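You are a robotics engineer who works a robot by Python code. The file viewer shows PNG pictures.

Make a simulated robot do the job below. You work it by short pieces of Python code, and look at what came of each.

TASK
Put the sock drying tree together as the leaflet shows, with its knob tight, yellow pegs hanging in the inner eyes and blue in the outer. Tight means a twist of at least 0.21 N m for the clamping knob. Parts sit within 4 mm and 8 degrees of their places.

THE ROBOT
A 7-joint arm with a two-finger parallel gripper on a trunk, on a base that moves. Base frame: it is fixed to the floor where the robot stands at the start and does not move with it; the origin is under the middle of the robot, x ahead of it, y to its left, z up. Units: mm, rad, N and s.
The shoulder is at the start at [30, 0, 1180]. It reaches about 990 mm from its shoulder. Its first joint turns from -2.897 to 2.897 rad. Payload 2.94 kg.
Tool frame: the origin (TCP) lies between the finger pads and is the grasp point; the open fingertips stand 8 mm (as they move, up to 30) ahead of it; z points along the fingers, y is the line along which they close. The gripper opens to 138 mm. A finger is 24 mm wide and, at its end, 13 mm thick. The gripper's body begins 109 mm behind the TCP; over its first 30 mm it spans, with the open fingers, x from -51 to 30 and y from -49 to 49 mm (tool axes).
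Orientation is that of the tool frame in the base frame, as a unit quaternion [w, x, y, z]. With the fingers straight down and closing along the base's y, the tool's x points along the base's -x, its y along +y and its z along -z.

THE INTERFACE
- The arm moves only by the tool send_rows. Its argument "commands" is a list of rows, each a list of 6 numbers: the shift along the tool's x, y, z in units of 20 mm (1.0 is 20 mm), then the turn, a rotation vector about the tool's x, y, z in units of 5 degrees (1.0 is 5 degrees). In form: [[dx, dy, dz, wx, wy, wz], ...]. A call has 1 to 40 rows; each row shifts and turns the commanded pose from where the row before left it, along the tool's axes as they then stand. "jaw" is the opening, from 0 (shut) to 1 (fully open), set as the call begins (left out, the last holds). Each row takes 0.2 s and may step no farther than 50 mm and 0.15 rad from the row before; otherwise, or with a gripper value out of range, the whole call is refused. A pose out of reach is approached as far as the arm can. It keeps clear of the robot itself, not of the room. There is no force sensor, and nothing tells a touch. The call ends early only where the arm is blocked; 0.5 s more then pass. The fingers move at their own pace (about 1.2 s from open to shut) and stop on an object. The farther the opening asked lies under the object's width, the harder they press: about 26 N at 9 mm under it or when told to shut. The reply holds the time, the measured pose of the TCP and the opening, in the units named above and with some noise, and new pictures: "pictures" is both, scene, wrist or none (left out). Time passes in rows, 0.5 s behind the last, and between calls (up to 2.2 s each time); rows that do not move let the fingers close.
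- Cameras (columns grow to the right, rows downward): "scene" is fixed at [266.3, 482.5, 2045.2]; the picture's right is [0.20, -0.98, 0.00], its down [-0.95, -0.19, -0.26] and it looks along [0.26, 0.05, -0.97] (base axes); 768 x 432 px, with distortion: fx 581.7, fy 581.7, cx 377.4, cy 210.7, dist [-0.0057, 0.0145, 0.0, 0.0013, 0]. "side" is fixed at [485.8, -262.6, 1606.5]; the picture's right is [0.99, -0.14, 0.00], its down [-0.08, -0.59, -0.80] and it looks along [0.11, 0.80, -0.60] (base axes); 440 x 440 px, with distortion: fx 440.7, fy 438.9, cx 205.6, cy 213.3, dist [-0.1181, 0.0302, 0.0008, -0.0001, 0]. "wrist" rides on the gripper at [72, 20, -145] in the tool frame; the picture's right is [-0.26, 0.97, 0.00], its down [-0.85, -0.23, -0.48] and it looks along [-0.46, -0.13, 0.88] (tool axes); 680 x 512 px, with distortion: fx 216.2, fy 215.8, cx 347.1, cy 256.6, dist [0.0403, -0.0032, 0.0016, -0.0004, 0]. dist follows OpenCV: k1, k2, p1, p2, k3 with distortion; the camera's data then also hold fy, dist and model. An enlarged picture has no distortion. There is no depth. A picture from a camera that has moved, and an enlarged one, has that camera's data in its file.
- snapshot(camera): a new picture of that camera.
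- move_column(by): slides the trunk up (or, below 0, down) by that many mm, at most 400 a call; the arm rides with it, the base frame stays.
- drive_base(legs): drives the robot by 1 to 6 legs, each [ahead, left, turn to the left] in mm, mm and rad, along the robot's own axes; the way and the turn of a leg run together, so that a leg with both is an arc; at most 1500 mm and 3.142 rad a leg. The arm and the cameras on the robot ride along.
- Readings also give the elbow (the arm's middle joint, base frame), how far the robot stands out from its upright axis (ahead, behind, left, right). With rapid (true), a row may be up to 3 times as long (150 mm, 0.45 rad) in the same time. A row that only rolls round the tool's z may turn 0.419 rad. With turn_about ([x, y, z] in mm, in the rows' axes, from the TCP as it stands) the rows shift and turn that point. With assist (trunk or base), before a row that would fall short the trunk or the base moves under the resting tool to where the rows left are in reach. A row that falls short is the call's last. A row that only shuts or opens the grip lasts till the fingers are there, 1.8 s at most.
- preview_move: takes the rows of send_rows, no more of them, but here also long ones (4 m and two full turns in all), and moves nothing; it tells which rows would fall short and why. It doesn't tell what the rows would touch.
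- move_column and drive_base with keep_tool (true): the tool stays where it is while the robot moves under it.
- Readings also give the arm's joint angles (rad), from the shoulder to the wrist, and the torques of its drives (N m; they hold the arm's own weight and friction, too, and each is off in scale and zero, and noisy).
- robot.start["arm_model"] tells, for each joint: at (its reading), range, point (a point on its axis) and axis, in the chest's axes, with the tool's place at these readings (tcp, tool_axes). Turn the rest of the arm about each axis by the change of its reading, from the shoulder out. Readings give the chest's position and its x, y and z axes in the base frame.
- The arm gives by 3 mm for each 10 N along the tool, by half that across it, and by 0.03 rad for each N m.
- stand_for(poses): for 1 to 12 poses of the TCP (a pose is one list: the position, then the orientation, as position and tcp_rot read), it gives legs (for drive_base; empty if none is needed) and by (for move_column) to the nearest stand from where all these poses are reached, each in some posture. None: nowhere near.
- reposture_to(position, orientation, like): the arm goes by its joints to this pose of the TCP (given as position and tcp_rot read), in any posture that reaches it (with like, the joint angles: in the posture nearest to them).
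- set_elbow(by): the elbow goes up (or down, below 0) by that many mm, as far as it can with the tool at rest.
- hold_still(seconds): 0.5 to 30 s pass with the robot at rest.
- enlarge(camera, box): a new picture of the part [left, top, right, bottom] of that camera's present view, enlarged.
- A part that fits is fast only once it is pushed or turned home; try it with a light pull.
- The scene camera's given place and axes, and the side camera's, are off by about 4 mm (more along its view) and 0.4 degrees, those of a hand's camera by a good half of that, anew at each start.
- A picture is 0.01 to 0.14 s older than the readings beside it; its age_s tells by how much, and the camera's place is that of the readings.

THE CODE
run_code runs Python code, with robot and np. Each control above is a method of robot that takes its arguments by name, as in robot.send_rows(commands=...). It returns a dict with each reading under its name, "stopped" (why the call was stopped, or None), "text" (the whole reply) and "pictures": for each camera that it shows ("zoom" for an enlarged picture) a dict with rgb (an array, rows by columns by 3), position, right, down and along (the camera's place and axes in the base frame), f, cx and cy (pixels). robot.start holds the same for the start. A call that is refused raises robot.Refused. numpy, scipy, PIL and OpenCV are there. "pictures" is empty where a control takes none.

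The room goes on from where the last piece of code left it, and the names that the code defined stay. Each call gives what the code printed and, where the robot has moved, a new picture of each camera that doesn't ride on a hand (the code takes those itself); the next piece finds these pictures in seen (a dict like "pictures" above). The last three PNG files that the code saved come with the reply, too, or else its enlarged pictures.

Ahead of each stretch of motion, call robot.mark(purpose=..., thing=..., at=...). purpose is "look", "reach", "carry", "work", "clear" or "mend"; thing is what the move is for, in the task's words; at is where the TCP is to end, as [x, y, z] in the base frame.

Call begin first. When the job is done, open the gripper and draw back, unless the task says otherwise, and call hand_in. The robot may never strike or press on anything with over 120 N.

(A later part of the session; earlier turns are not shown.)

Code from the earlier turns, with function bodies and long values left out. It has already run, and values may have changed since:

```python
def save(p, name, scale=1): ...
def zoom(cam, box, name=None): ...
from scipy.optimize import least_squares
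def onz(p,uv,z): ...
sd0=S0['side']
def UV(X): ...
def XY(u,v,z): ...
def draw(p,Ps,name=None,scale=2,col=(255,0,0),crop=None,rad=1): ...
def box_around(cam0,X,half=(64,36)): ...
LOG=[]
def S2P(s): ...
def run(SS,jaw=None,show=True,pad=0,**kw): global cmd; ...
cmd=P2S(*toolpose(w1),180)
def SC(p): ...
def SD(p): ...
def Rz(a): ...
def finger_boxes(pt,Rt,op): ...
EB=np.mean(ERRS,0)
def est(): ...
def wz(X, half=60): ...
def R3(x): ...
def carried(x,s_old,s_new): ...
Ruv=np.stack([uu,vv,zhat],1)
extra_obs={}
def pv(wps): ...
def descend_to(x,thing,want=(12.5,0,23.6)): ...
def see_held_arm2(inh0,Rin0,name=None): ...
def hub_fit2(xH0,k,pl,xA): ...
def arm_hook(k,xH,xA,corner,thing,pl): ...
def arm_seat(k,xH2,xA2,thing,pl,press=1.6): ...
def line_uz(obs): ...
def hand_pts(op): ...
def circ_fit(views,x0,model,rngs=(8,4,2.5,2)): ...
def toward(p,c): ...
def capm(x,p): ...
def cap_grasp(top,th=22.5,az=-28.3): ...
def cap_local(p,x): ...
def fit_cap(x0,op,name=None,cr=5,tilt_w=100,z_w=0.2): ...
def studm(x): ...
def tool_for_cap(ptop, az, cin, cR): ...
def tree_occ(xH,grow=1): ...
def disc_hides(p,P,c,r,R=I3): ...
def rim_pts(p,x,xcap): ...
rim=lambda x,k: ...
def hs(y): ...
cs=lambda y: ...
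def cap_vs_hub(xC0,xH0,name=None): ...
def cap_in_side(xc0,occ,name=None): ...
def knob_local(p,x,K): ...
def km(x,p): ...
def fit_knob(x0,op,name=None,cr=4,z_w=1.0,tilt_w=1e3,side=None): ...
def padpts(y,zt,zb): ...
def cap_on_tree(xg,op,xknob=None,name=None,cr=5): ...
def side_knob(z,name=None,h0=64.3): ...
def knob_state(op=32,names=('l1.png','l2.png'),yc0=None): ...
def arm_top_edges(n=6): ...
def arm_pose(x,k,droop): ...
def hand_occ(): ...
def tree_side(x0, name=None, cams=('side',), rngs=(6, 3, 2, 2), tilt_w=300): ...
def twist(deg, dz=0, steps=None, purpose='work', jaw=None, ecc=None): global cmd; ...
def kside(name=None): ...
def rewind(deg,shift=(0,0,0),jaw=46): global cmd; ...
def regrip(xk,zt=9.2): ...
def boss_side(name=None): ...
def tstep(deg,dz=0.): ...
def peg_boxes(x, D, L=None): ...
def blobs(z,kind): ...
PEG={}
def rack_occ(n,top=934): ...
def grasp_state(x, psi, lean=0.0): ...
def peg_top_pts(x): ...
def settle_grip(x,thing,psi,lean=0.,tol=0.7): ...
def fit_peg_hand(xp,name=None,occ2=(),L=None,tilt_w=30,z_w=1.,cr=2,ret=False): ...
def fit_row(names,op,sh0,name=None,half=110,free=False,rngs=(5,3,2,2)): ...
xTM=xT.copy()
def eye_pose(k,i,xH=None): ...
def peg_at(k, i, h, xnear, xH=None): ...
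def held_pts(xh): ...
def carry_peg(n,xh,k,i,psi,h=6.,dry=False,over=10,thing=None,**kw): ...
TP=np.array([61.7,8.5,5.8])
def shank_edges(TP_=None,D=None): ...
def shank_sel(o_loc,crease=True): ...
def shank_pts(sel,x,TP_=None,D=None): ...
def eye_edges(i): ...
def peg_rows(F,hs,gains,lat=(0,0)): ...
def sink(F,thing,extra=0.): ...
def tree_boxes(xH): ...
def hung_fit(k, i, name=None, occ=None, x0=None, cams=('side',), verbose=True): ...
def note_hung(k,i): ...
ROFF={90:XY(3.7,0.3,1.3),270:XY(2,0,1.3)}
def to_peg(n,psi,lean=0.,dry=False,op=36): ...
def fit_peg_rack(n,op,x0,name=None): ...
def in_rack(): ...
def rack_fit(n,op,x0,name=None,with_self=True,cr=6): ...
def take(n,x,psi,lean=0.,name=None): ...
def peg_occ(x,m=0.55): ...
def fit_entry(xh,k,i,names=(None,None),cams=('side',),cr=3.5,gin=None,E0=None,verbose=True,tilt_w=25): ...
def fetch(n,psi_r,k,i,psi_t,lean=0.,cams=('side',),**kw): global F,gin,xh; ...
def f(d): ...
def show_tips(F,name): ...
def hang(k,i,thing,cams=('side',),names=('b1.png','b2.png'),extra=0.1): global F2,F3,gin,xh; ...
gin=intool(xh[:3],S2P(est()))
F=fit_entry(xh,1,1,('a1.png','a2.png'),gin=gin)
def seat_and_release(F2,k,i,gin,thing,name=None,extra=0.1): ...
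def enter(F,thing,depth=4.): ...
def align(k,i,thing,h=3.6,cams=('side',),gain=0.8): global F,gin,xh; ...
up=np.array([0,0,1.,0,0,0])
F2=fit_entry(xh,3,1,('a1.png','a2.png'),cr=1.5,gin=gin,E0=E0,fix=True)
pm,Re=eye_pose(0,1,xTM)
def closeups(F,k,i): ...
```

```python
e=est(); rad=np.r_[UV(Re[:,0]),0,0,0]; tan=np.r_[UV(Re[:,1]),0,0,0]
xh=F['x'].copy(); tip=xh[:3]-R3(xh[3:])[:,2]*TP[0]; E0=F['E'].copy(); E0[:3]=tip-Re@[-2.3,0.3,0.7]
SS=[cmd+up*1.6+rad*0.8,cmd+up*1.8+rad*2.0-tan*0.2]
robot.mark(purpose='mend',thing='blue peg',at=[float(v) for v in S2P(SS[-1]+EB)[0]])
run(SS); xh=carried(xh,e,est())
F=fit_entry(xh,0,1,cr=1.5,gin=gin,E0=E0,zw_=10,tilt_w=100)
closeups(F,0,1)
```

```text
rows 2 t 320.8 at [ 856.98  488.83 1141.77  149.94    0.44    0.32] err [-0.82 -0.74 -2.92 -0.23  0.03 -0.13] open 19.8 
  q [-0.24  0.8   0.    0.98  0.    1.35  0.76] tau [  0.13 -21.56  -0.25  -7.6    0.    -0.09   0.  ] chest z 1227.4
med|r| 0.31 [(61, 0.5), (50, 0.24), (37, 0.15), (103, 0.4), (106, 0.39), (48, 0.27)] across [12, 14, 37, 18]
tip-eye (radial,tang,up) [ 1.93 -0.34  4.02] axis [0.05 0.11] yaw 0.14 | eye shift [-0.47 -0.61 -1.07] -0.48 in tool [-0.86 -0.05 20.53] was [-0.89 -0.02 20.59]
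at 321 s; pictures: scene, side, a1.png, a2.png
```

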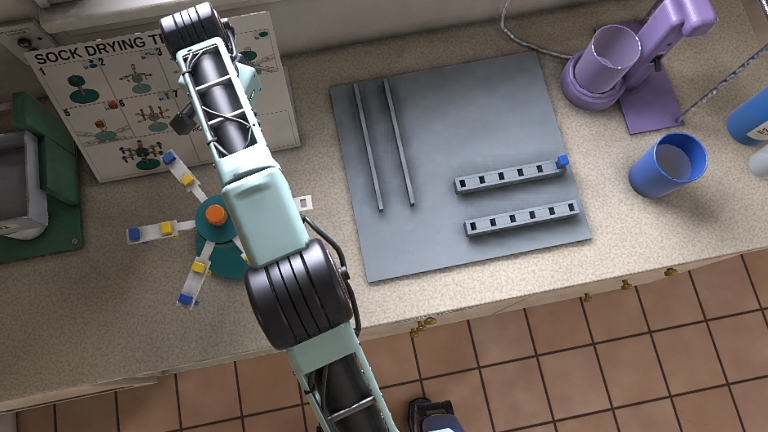

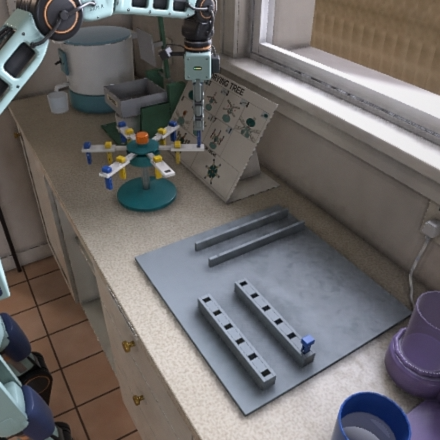

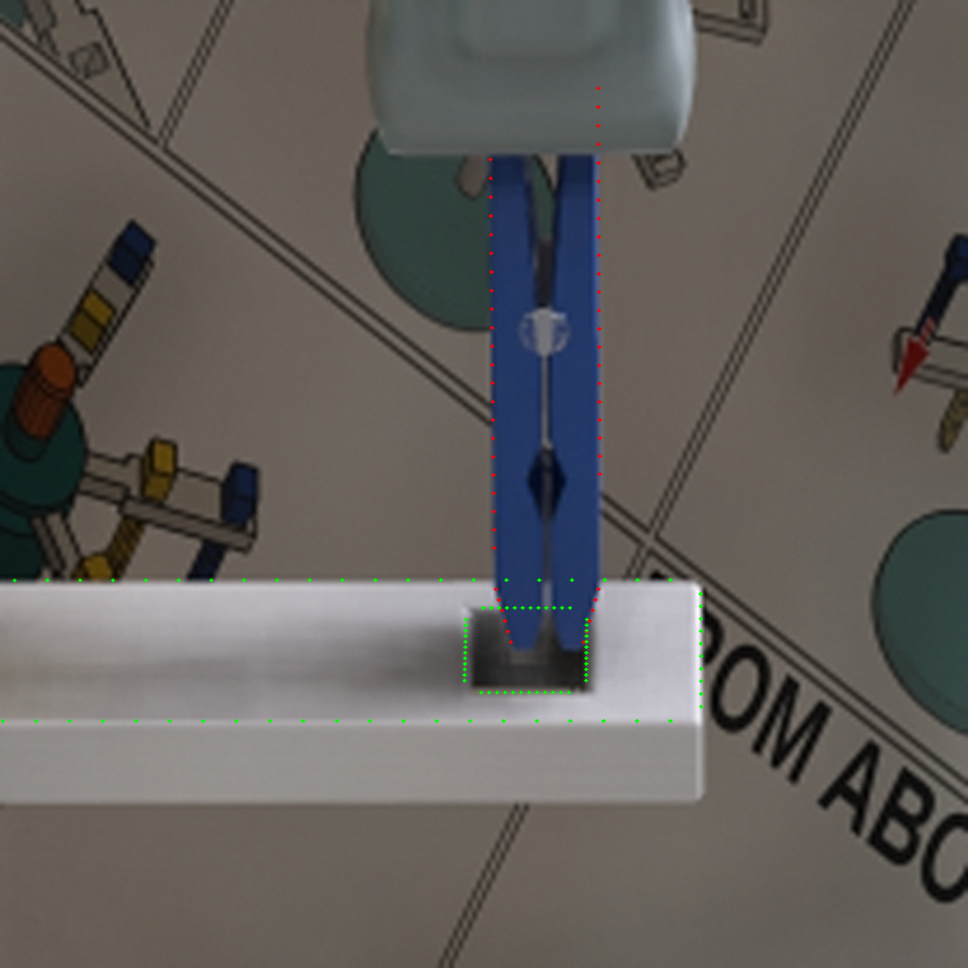

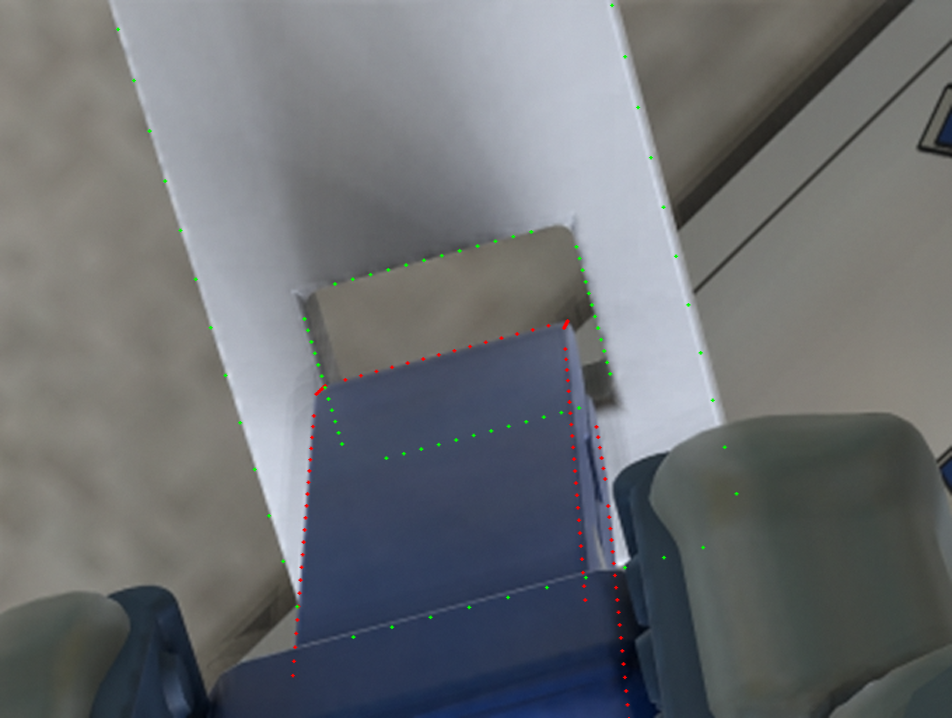

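```python
def nudge(k,i,r=0.,t=0.,dz=0.,n=2,purpose='carry',fix=False):
    global xh,F
    Re=eye_pose(k,i)[1]; e=est(); d=np.r_[UV(Re@[r,t,dz]),0,0,0]
    SS=[cmd+d*(j+1)/n for j in range(n)]
    robot.mark(purpose=purpose,thing='blue peg',at=[float(v) for v in S2P(SS[-1]+EB)[0]])
    run(SS); xh=carried(F['x'],e,est())
    F=fit_entry(xh,k,i,cr=2.7,gin=gin,E0=F['E'],zw_=10,tilt_w=100,fix=fix); closeups(F,k,i)
nudge(0,1,dz=-1.4)
```

```text
rows 2 t 321.5 at [ 856.52  488.94 1138.75  149.95    0.48    0.39] err [-1.28 -0.64 -4.55 -0.22  0.07 -0.05] open 19.8 
  q [-0.24  0.8   0.    0.99  0.    1.34  0.76] tau [  0.25 -21.64  -0.13  -7.35   0.    -0.02   0.04] chest z 1227.4
med|r| 0.30 [(60, 0.59), (48, 0.21), (37, 0.17), (102, 0.35), (97, 0.38), (48, 0.31)] across [12, 14, 37, 18]
tip-eye (radial,tang,up) [ 1.91 -0.63  0.97] axis [0.04 0.1 ] yaw 0.01 | eye shift [-0.29 -0.38  0.57] -0.48 in tool [-0.88 -0.05 20.53] was [-0.89 -0.02 20.59]
at 322 s; pictures: scene, side, a1.png, a2.png
```

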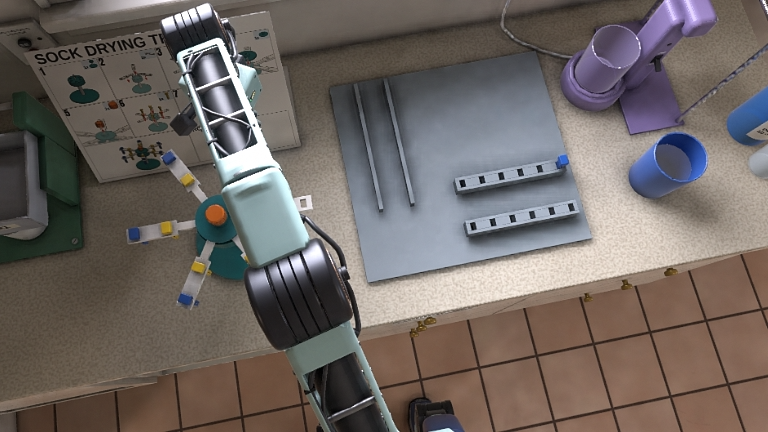

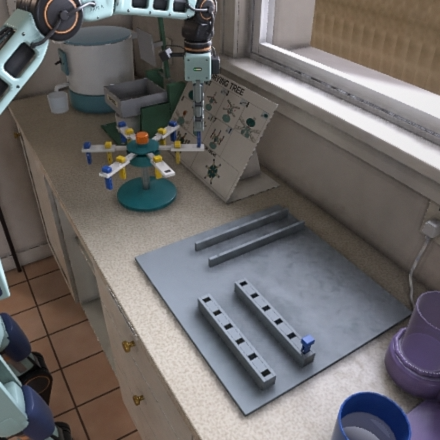

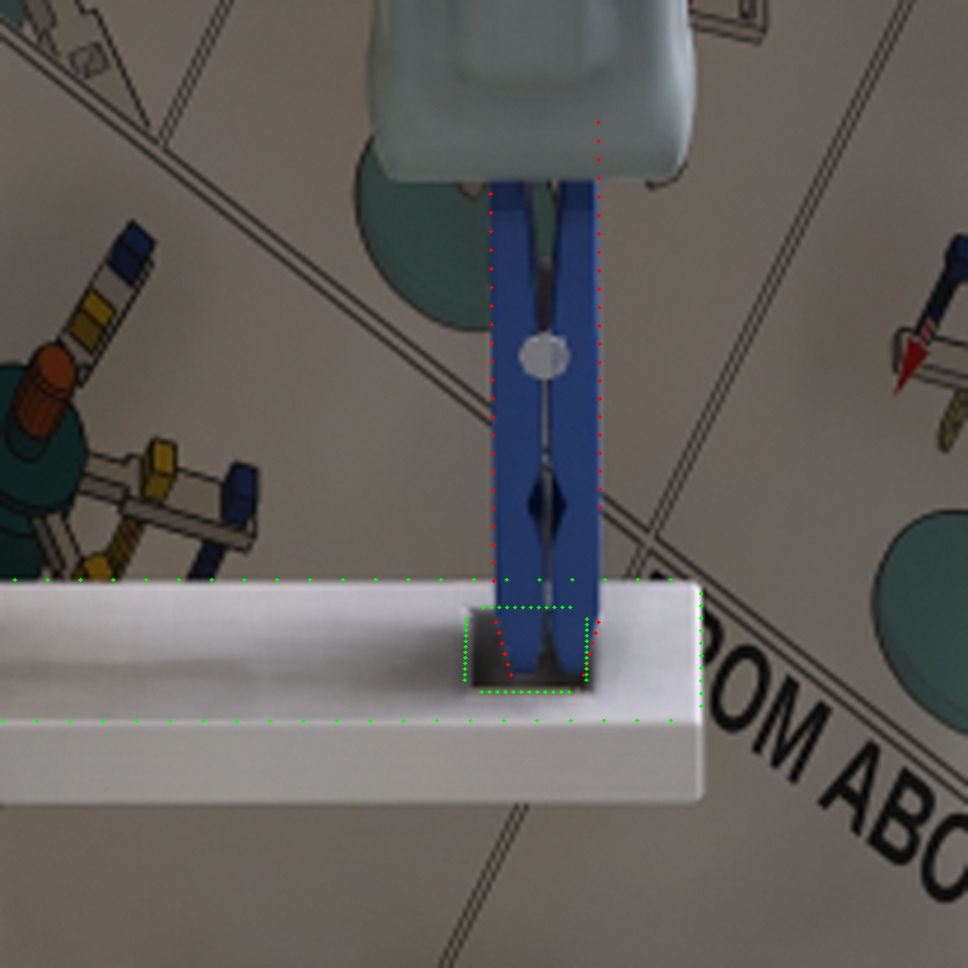

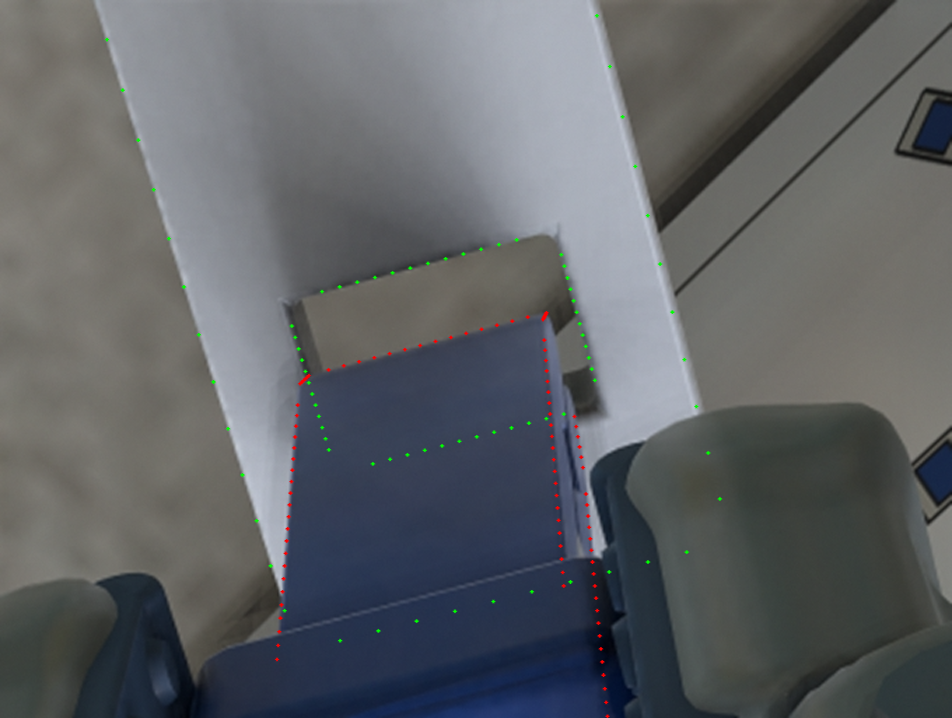

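```python
nudge(0,1,r=-0.95,t=0.35,dz=0.0,n=2)
```

```text
rows 2 t 322.1 at [ 856.61  491.28 1139.96  150.03    0.57    0.35] err [-0.54  0.94 -3.33 -0.14  0.16 -0.09] open 19.8 
  q [-0.24  0.8   0.    0.99  0.    1.34  0.76] tau [  0.01 -21.05  -0.2   -8.06  -0.11   0.05   0.01] chest z 1227.4
med|r| 0.31 [(56, 0.43), (49, 0.3), (37, 0.15), (98, 0.44), (113, 0.35), (48, 0.33)] across [12, 14, 37, 18]
tip-eye (radial,tang,up) [0.69 0.02 1.47] axis [ 0.04 -0.13] yaw 0.08 | eye shift [-0.15 -0.69  0.07] -0.33 in tool [-0.88 -0.19 20.54] was [-0.89 -0.02 20.59]
at 322 s; pictures: scene, side, a1.png, a2.png
```

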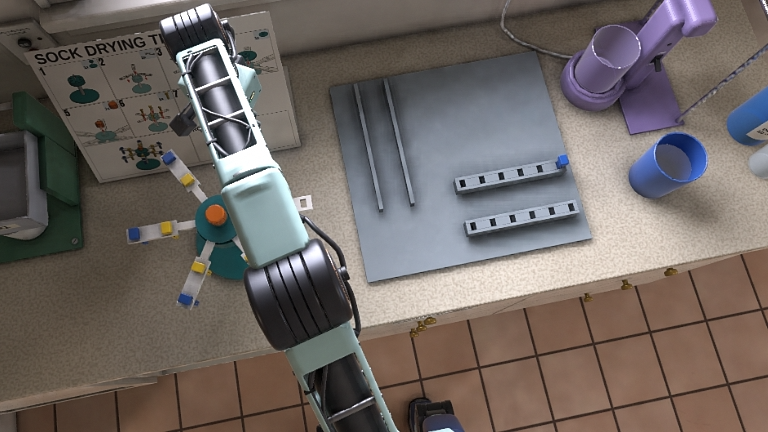

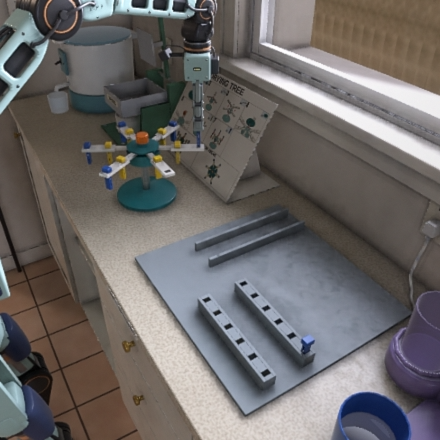

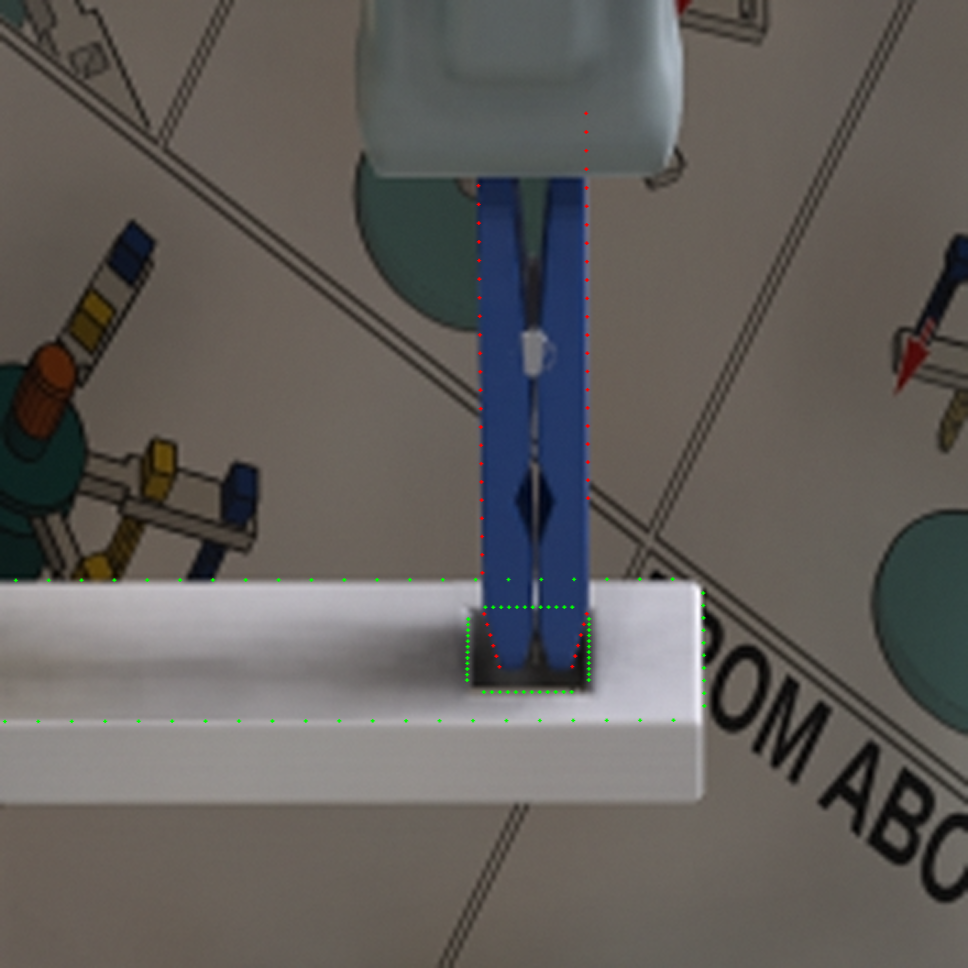

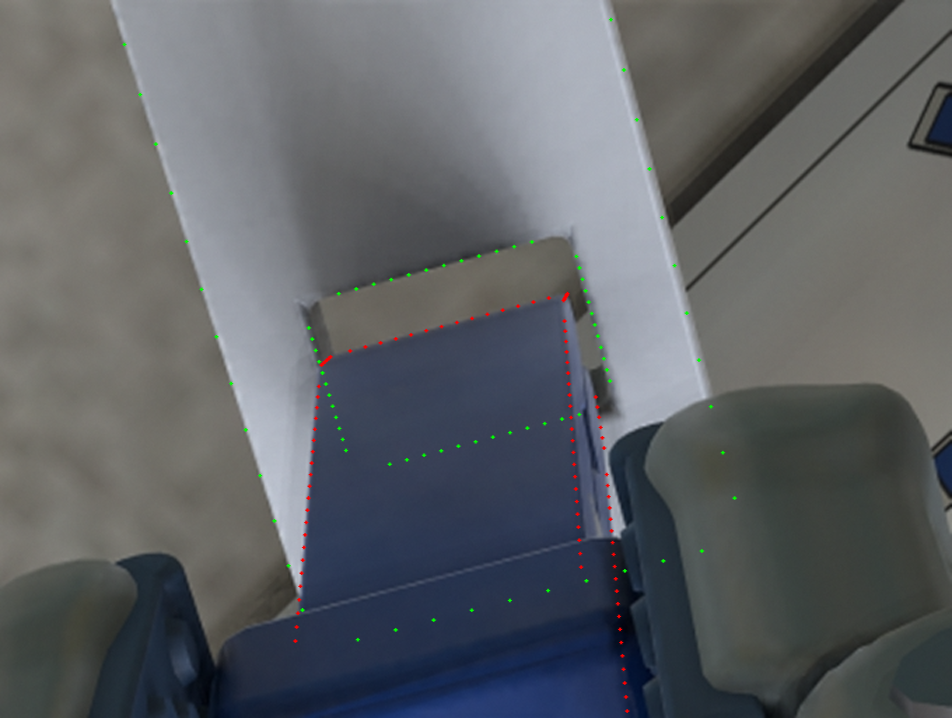

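```python
nudge(0,1,r=-0.15,dz=-4.6,n=3,fix=True)
```

```text
rows 3 t 322.9 at [ 856.15  490.5  1134.62  149.93    0.48    0.41] err [-0.87  0.09 -4.07 -0.24  0.07 -0.04] open 19.8 
  q [-0.24  0.8   0.    1.    0.    1.33  0.76] tau [ -0.02 -21.25  -0.05  -7.59  -0.08  -0.08   0.03] chest z 1227.4
med|r| 0.26 [(31, 0.43), (26, 0.4), (37, 0.19), (69, 0.22), (75, 0.33), (38, 0.36)] across [0, 0, 37, 3]
tip-eye (radial,tang,up) [-0.33 -0.19 -4.97] axis [ 0.04 -0.11] yaw 0.02 | eye shift [ 0.72 -0.92  1.85] -0.27 in tool [-0.89 -0.15 20.59] was [-0.89 -0.02 20.59]
at 323 s; pictures: scene, side, a1.png, a2.png
```

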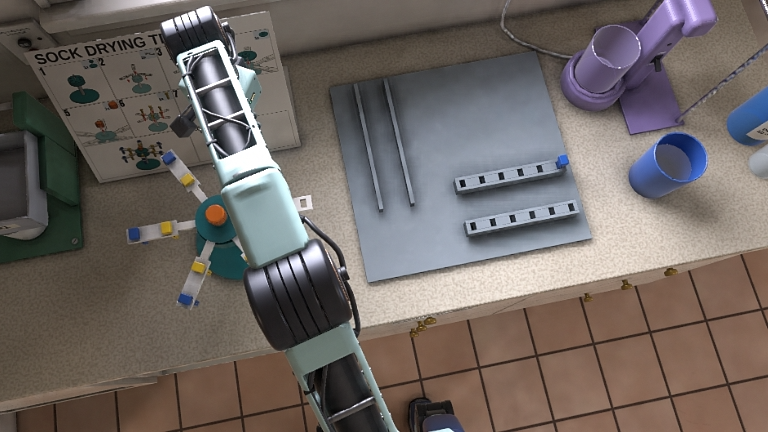

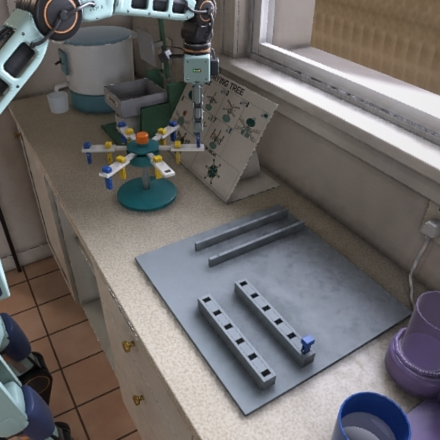

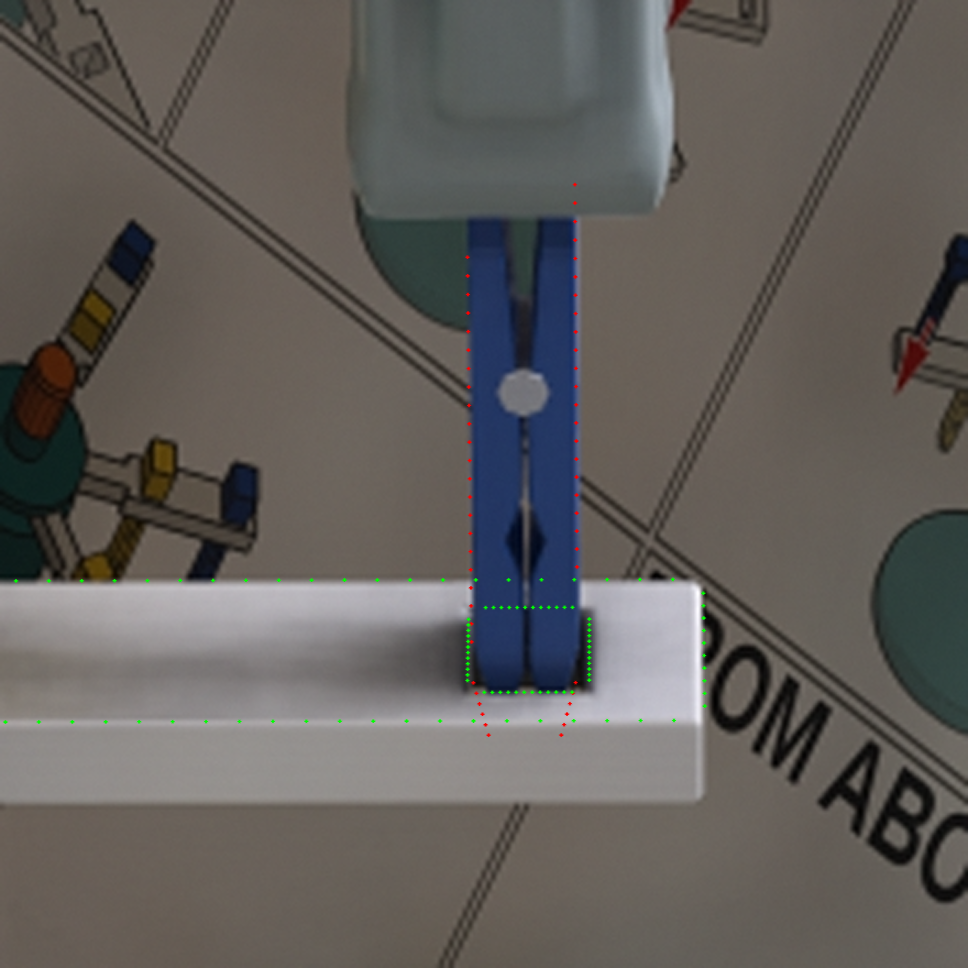

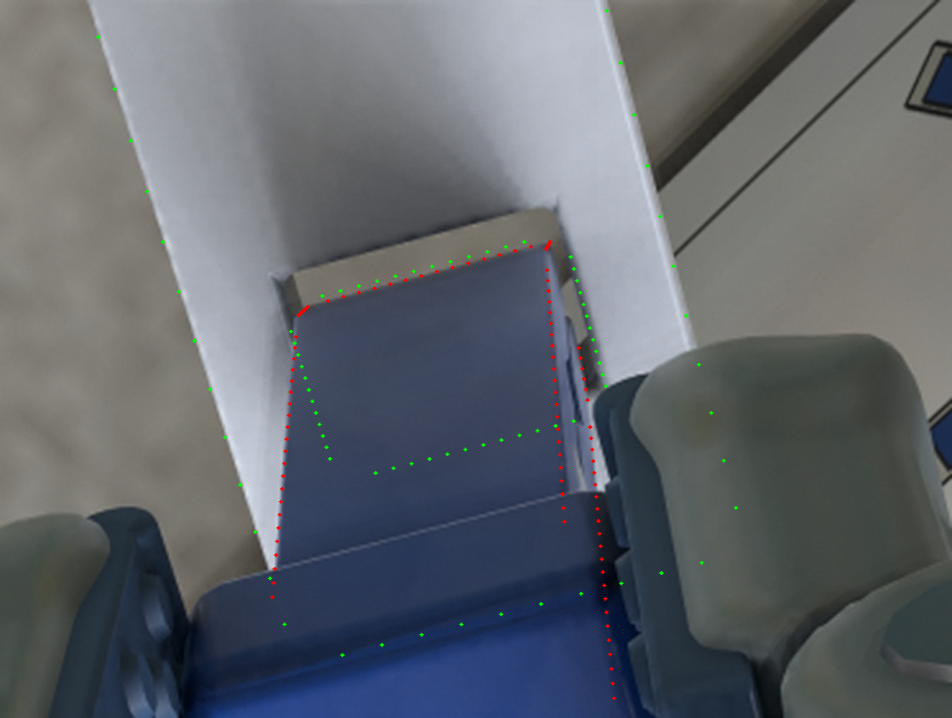

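```python
tip=F['x'][:3]-R3(F['x'][3:])[:,2]*TP[0]; Re=Rz(F['E'][3]); F['E'][:3]=tip-Re@[-0.45,-0.1,-2.5]; F['rel']=np.array([-0.45,-0.1,-2.5])
e=est(); SS=peg_rows(F,[-4.2,-7.0],[0.5,0.5],lat=(-0.15,0))
robot.mark(purpose='carry',thing='blue peg',at=[float(v) for v in S2P(SS[-1]+EB)[0]])
run(SS); F['x']=carried(F['x'],e,est()); F['rel']=np.array([-0.15,0,-7.])
closeups(F,0,1)
```

```text
rows 2 t 323.7 at [ 855.7   491.22 1131.51  149.99    0.47    0.42] err [-1.64  0.78 -2.68 -0.17  0.07  0.03] open 19.8 
  q [-0.24  0.8   0.    1.    0.    1.32  0.76] tau [  0.5  -22.04  -0.05  -7.72   0.07  -0.08   0.03] chest z 1227.4
at 324 s; pictures: scene, side, a1.png, a2.png
```

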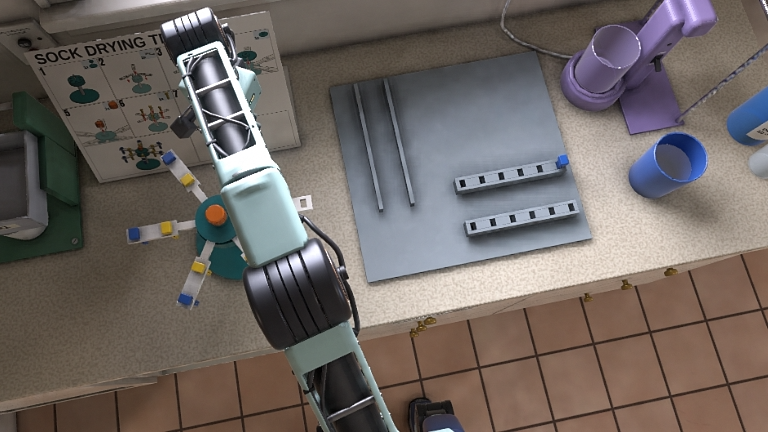

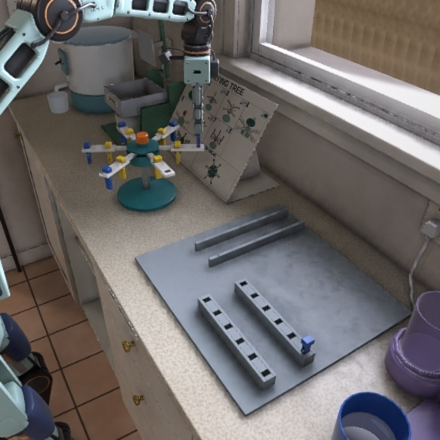

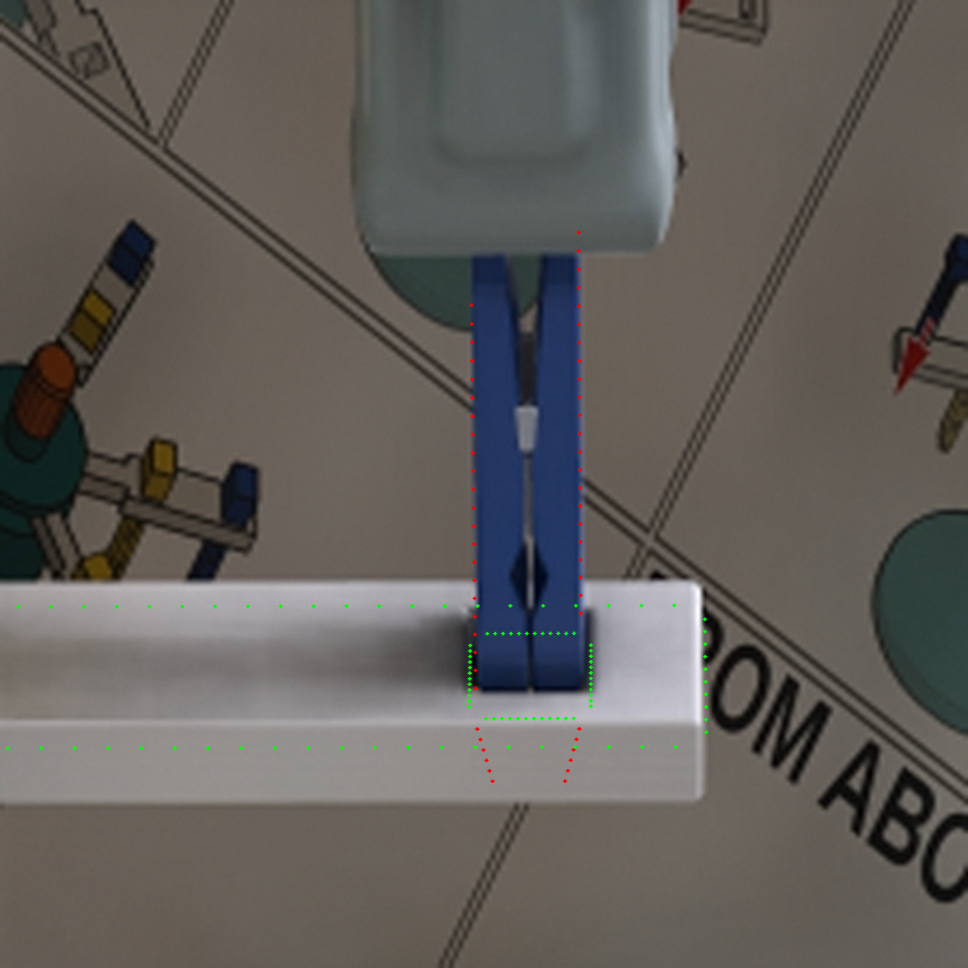

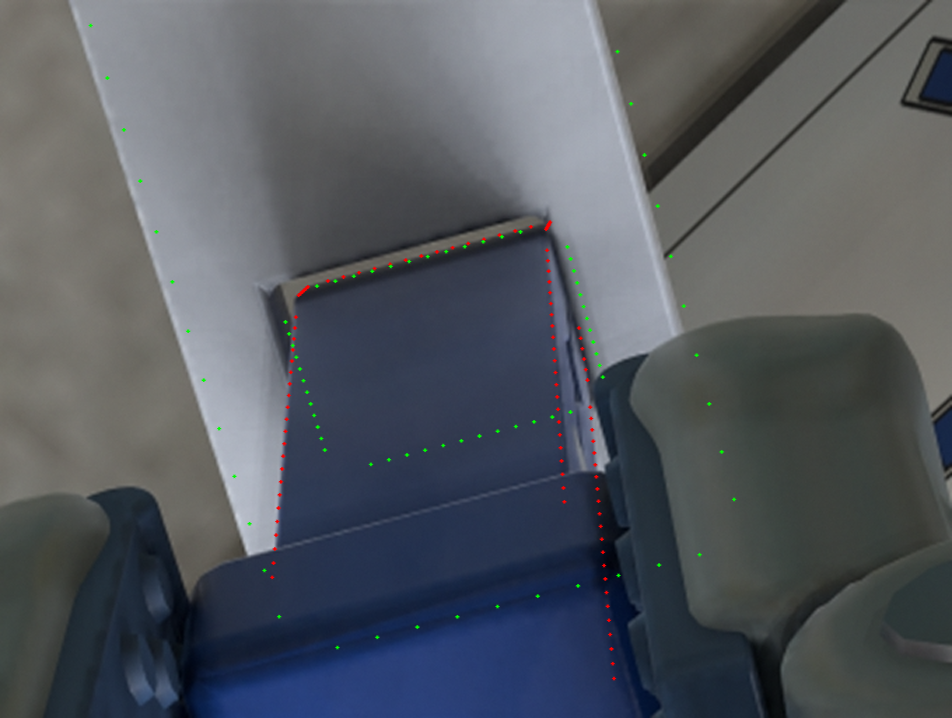

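```python
tip=F['x'][:3]-R3(F['x'][3:])[:,2]*TP[0]; F['rel']=np.array([-0.1,0.55,-6.6]); F['E'][:3]=tip-Re@F['rel']
F3=seat_and_release(F,0,1,gin,'blue peg',name='b2.png',extra=-0.4)
y_,xp=hung_fit(0,1,'b3.png',occ=finger_boxes(*S2P(est()),36))
x=to_peg('b5',90,dry=True)
```

```text
rows 5 t 325.1 at [ 854.9   488.87 1088.16  149.98    0.62    0.41] err [-2.26 -1.08 -3.14 -0.17  0.23  0.06] open 19.8 
  q [-0.24  0.83  0.    1.09  0.    1.22  0.76] tau [ -0.17 -21.13   0.22  -7.13  -0.03   0.15   0.1 ] chest z 1227.5
med|r| 0.38 [(23, 0.52), (37, 0.96), (49, 0.62), (57, 0.36), (42, 0.1)] across [5, 37, 11]
tip-eye (radial,tang,up) [  0.4   -0.49 -49.94] axis [ 0.02 -0.03] yaw 0.30 | eye shift [ 0.36 -0.74 -0.57] -0.56 in tool [-0.82 -0.02 20.59] was [-0.89 -0.02 20.59]
gap -0.04
(0, 1) head off (rad,tang,gap) [-0.04  0.02  0.31] tilt,yaw [ 0.28  0.26 -1.95] | arm [ 0.4  -2.96 -0.05] -1.21 med 0.17 [47, 46]
rows 18 clear [('mixer', (-9.9, 17)), ('placed0_1', (6.8, 0)), ('hang01', (7.3, 0)), ('peg_b5', (7.9, 17))]
at 326 s; pictures: scene, side, b2.png, b3.png
```

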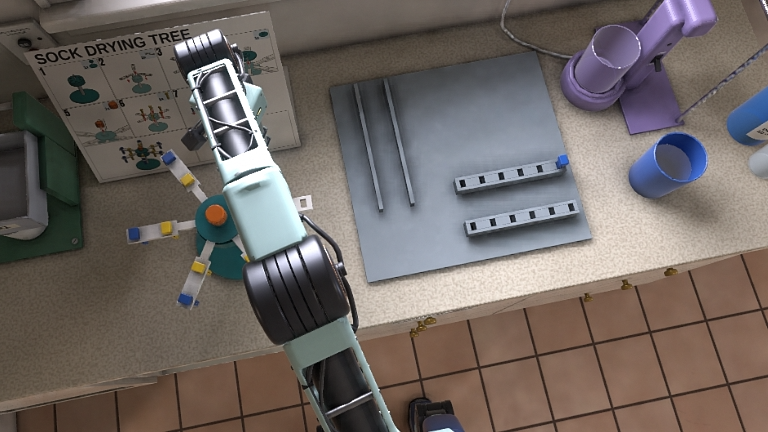

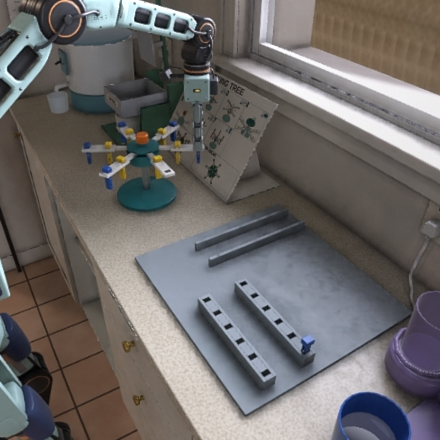

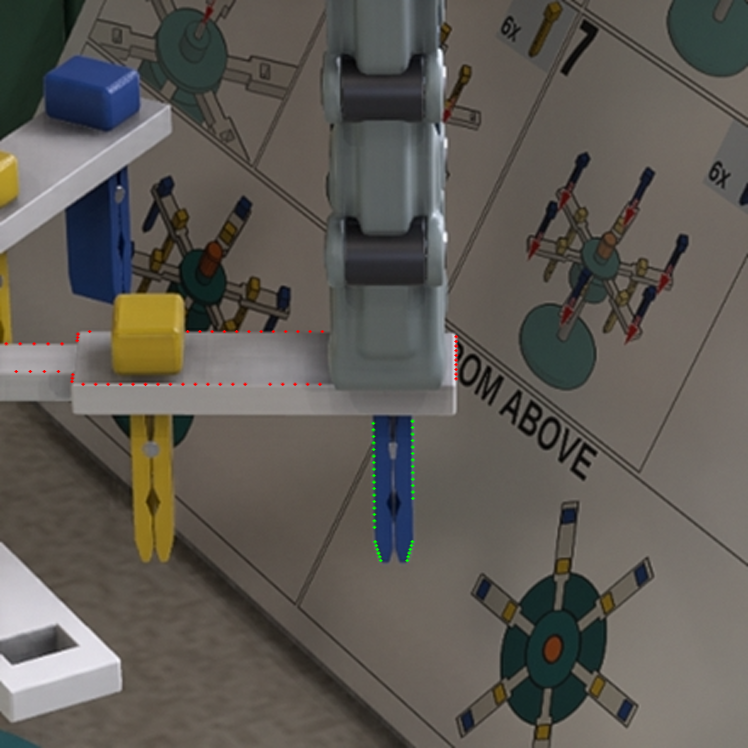

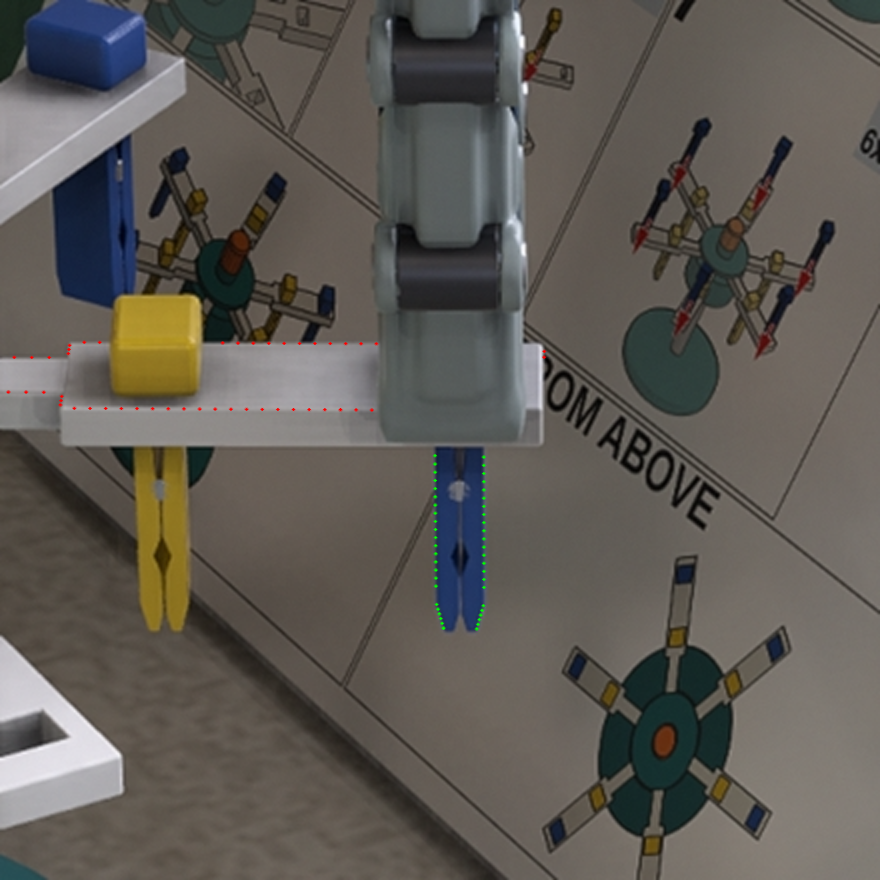

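```python
za=SC(zoom('scene',[520,0,768,140])); save(za,'a1.png',1.5)
zb=SD(zoom('side',[290,250,440,400])); save(zb,'a2.png',2)
```

```text
at 326 s; pictures: a1.png, a2.png
```

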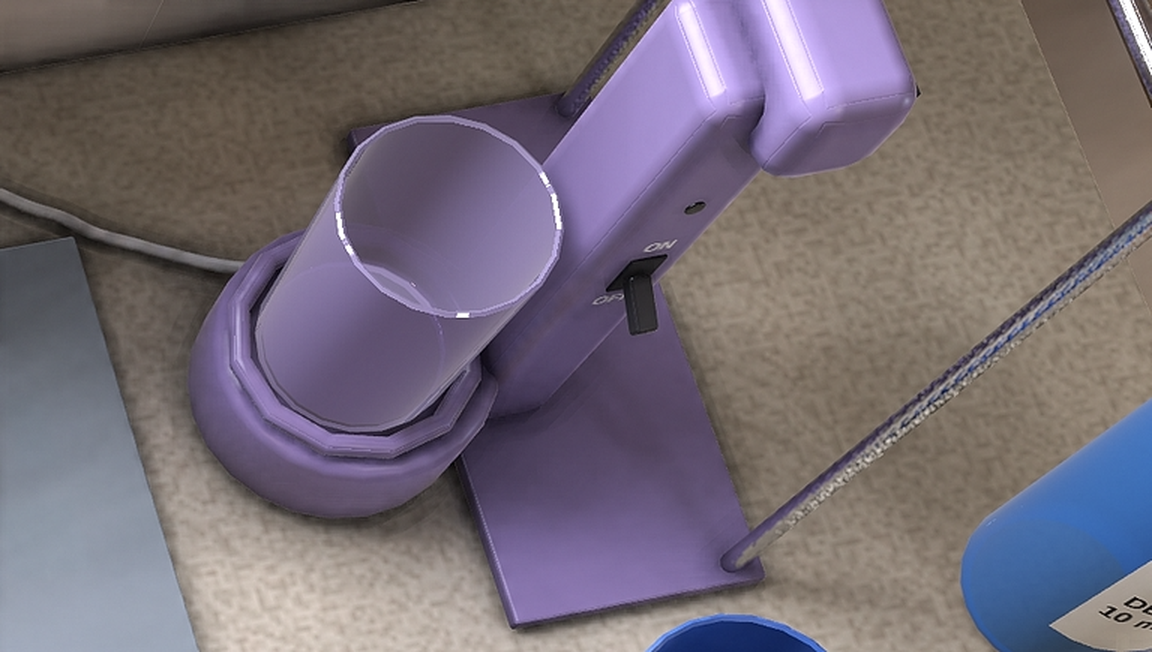

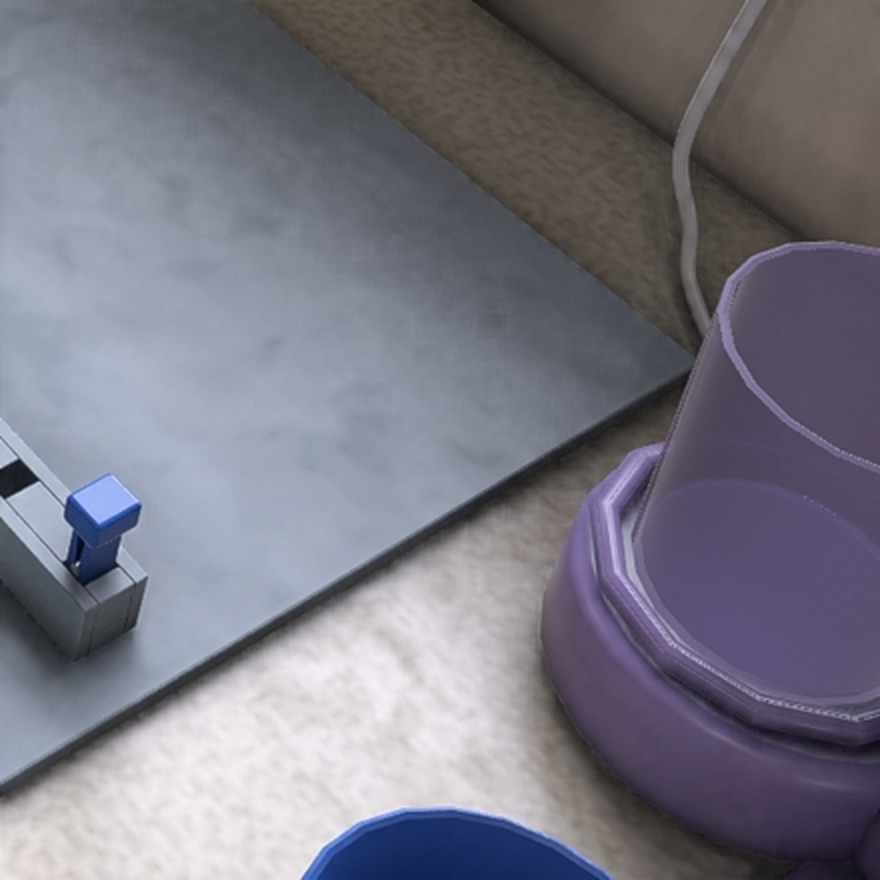

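```python
rimA=np.array([[450,117],[540,165],[562,225],[530,290],[465,316],[370,277],[338,210],[375,138]])/1.5
rimB=np.array([[820,243],[745,265],[722,315],[750,385],[815,440]])/2
def rr(y):
    out=[]
    for z,pts in ((za,rimA),(zb,rimB)):
        for p in pts: out.append(np.linalg.norm(np.ravel(onz(z,p,y[2]))[:2]-y[:2])-y[3])
    return out
s=least_squares(rr,np.r_[XY(910,-220,1030),42]); print('cup rim',UV(s.x[:3]),s.x[3],np.abs(s.fun).max())
for nm,p,zz in (('base left',(190,385),915),('base front',(330,517),905),('rod foot',(735,562),912),('rod2',(568,108),912),('column foot',(535,410),912),('column foot l',(490,400),912),('plate',(513,627),905)):
    print(nm,UV(np.ravel(onz(za,np.array(p)/1.5,zz))))
c=UV(s.x[:3])
extra_obs['mixer']=(XY(c[0],c[1],(c[2]+900)/2+5),Ruv,[66,66,(c[2]-900)/2+5])
extra_obs['mixcol']=(XY(900,-345,1150),Ruv,[130,70,260])
x=to_peg('b5',90,dry=True)
```

```text
cup rim [ 925.26 -221.23 1058.88] 45.90016412460172 1.1194580477513725
base left [ 935.29 -159.46  915.  ]
base front [ 863.18 -209.39  905.  ]
rod foot [ 804.98 -381.52  912.  ]
rod2 [1044.65 -378.12  912.  ]
column foot [ 894.94 -314.65  912.  ]
column foot l [ 903.67 -295.63  912.  ]
plate [ 795.34 -276.1   905.  ]
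rows 18 clear [('placed0_1', (6.8, 0)), ('hang01', (7.3, 0)), ('peg_b5', (7.9, 17)), ('brack', (25.2, 17))]
at 326 s; pictures: scene, side
```

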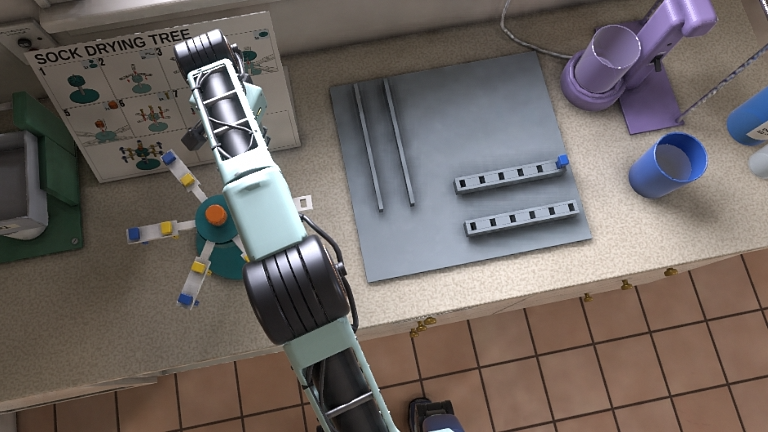

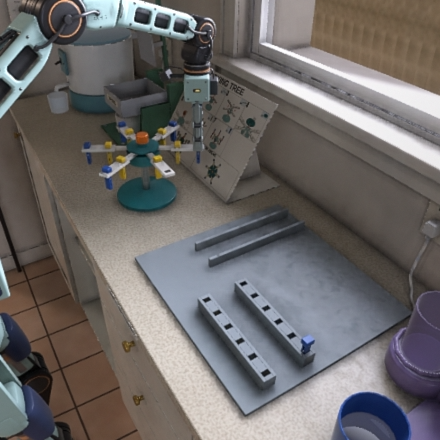

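```python
ROFF[90]=XY(3.2,1.2,0.5)
x=to_peg('b5',90)
x=rack_fit('b5',36,x,'a1.png')
save(zoom('side',box_around(sd0,PEG['b5'][:3],(24,24))),'a2.png',2)
```

```text
rows 18 clear [('placed0_1', (6.8, 0)), ('hang01', (7.3, 0)), ('peg_b5', (8.0, 17)), ('brack', (24.8, 17))]
rows 19 t 329.7 at [749.91 -94.84 989.88  90.3   -0.14   0.18] err [-2.7   1.07 -1.9  -0.19 -0.15  0.14] open 36.2 
  q [ 0.6   1.1  -0.26  0.87  0.26  1.2   0.75] tau [  0.26 -24.29  -1.53  -6.78  -0.03  -0.01  -0.03] chest z 1227.4
n 87 med|r| 0.22 frac<0.6: 0.78
b5 off [ 2.24 -0.15 -1.  ] yaw 0.29 in tool [-1.35 -0.97 21.71]
at 330 s; pictures: scene, side, a1.png, a2.png
```

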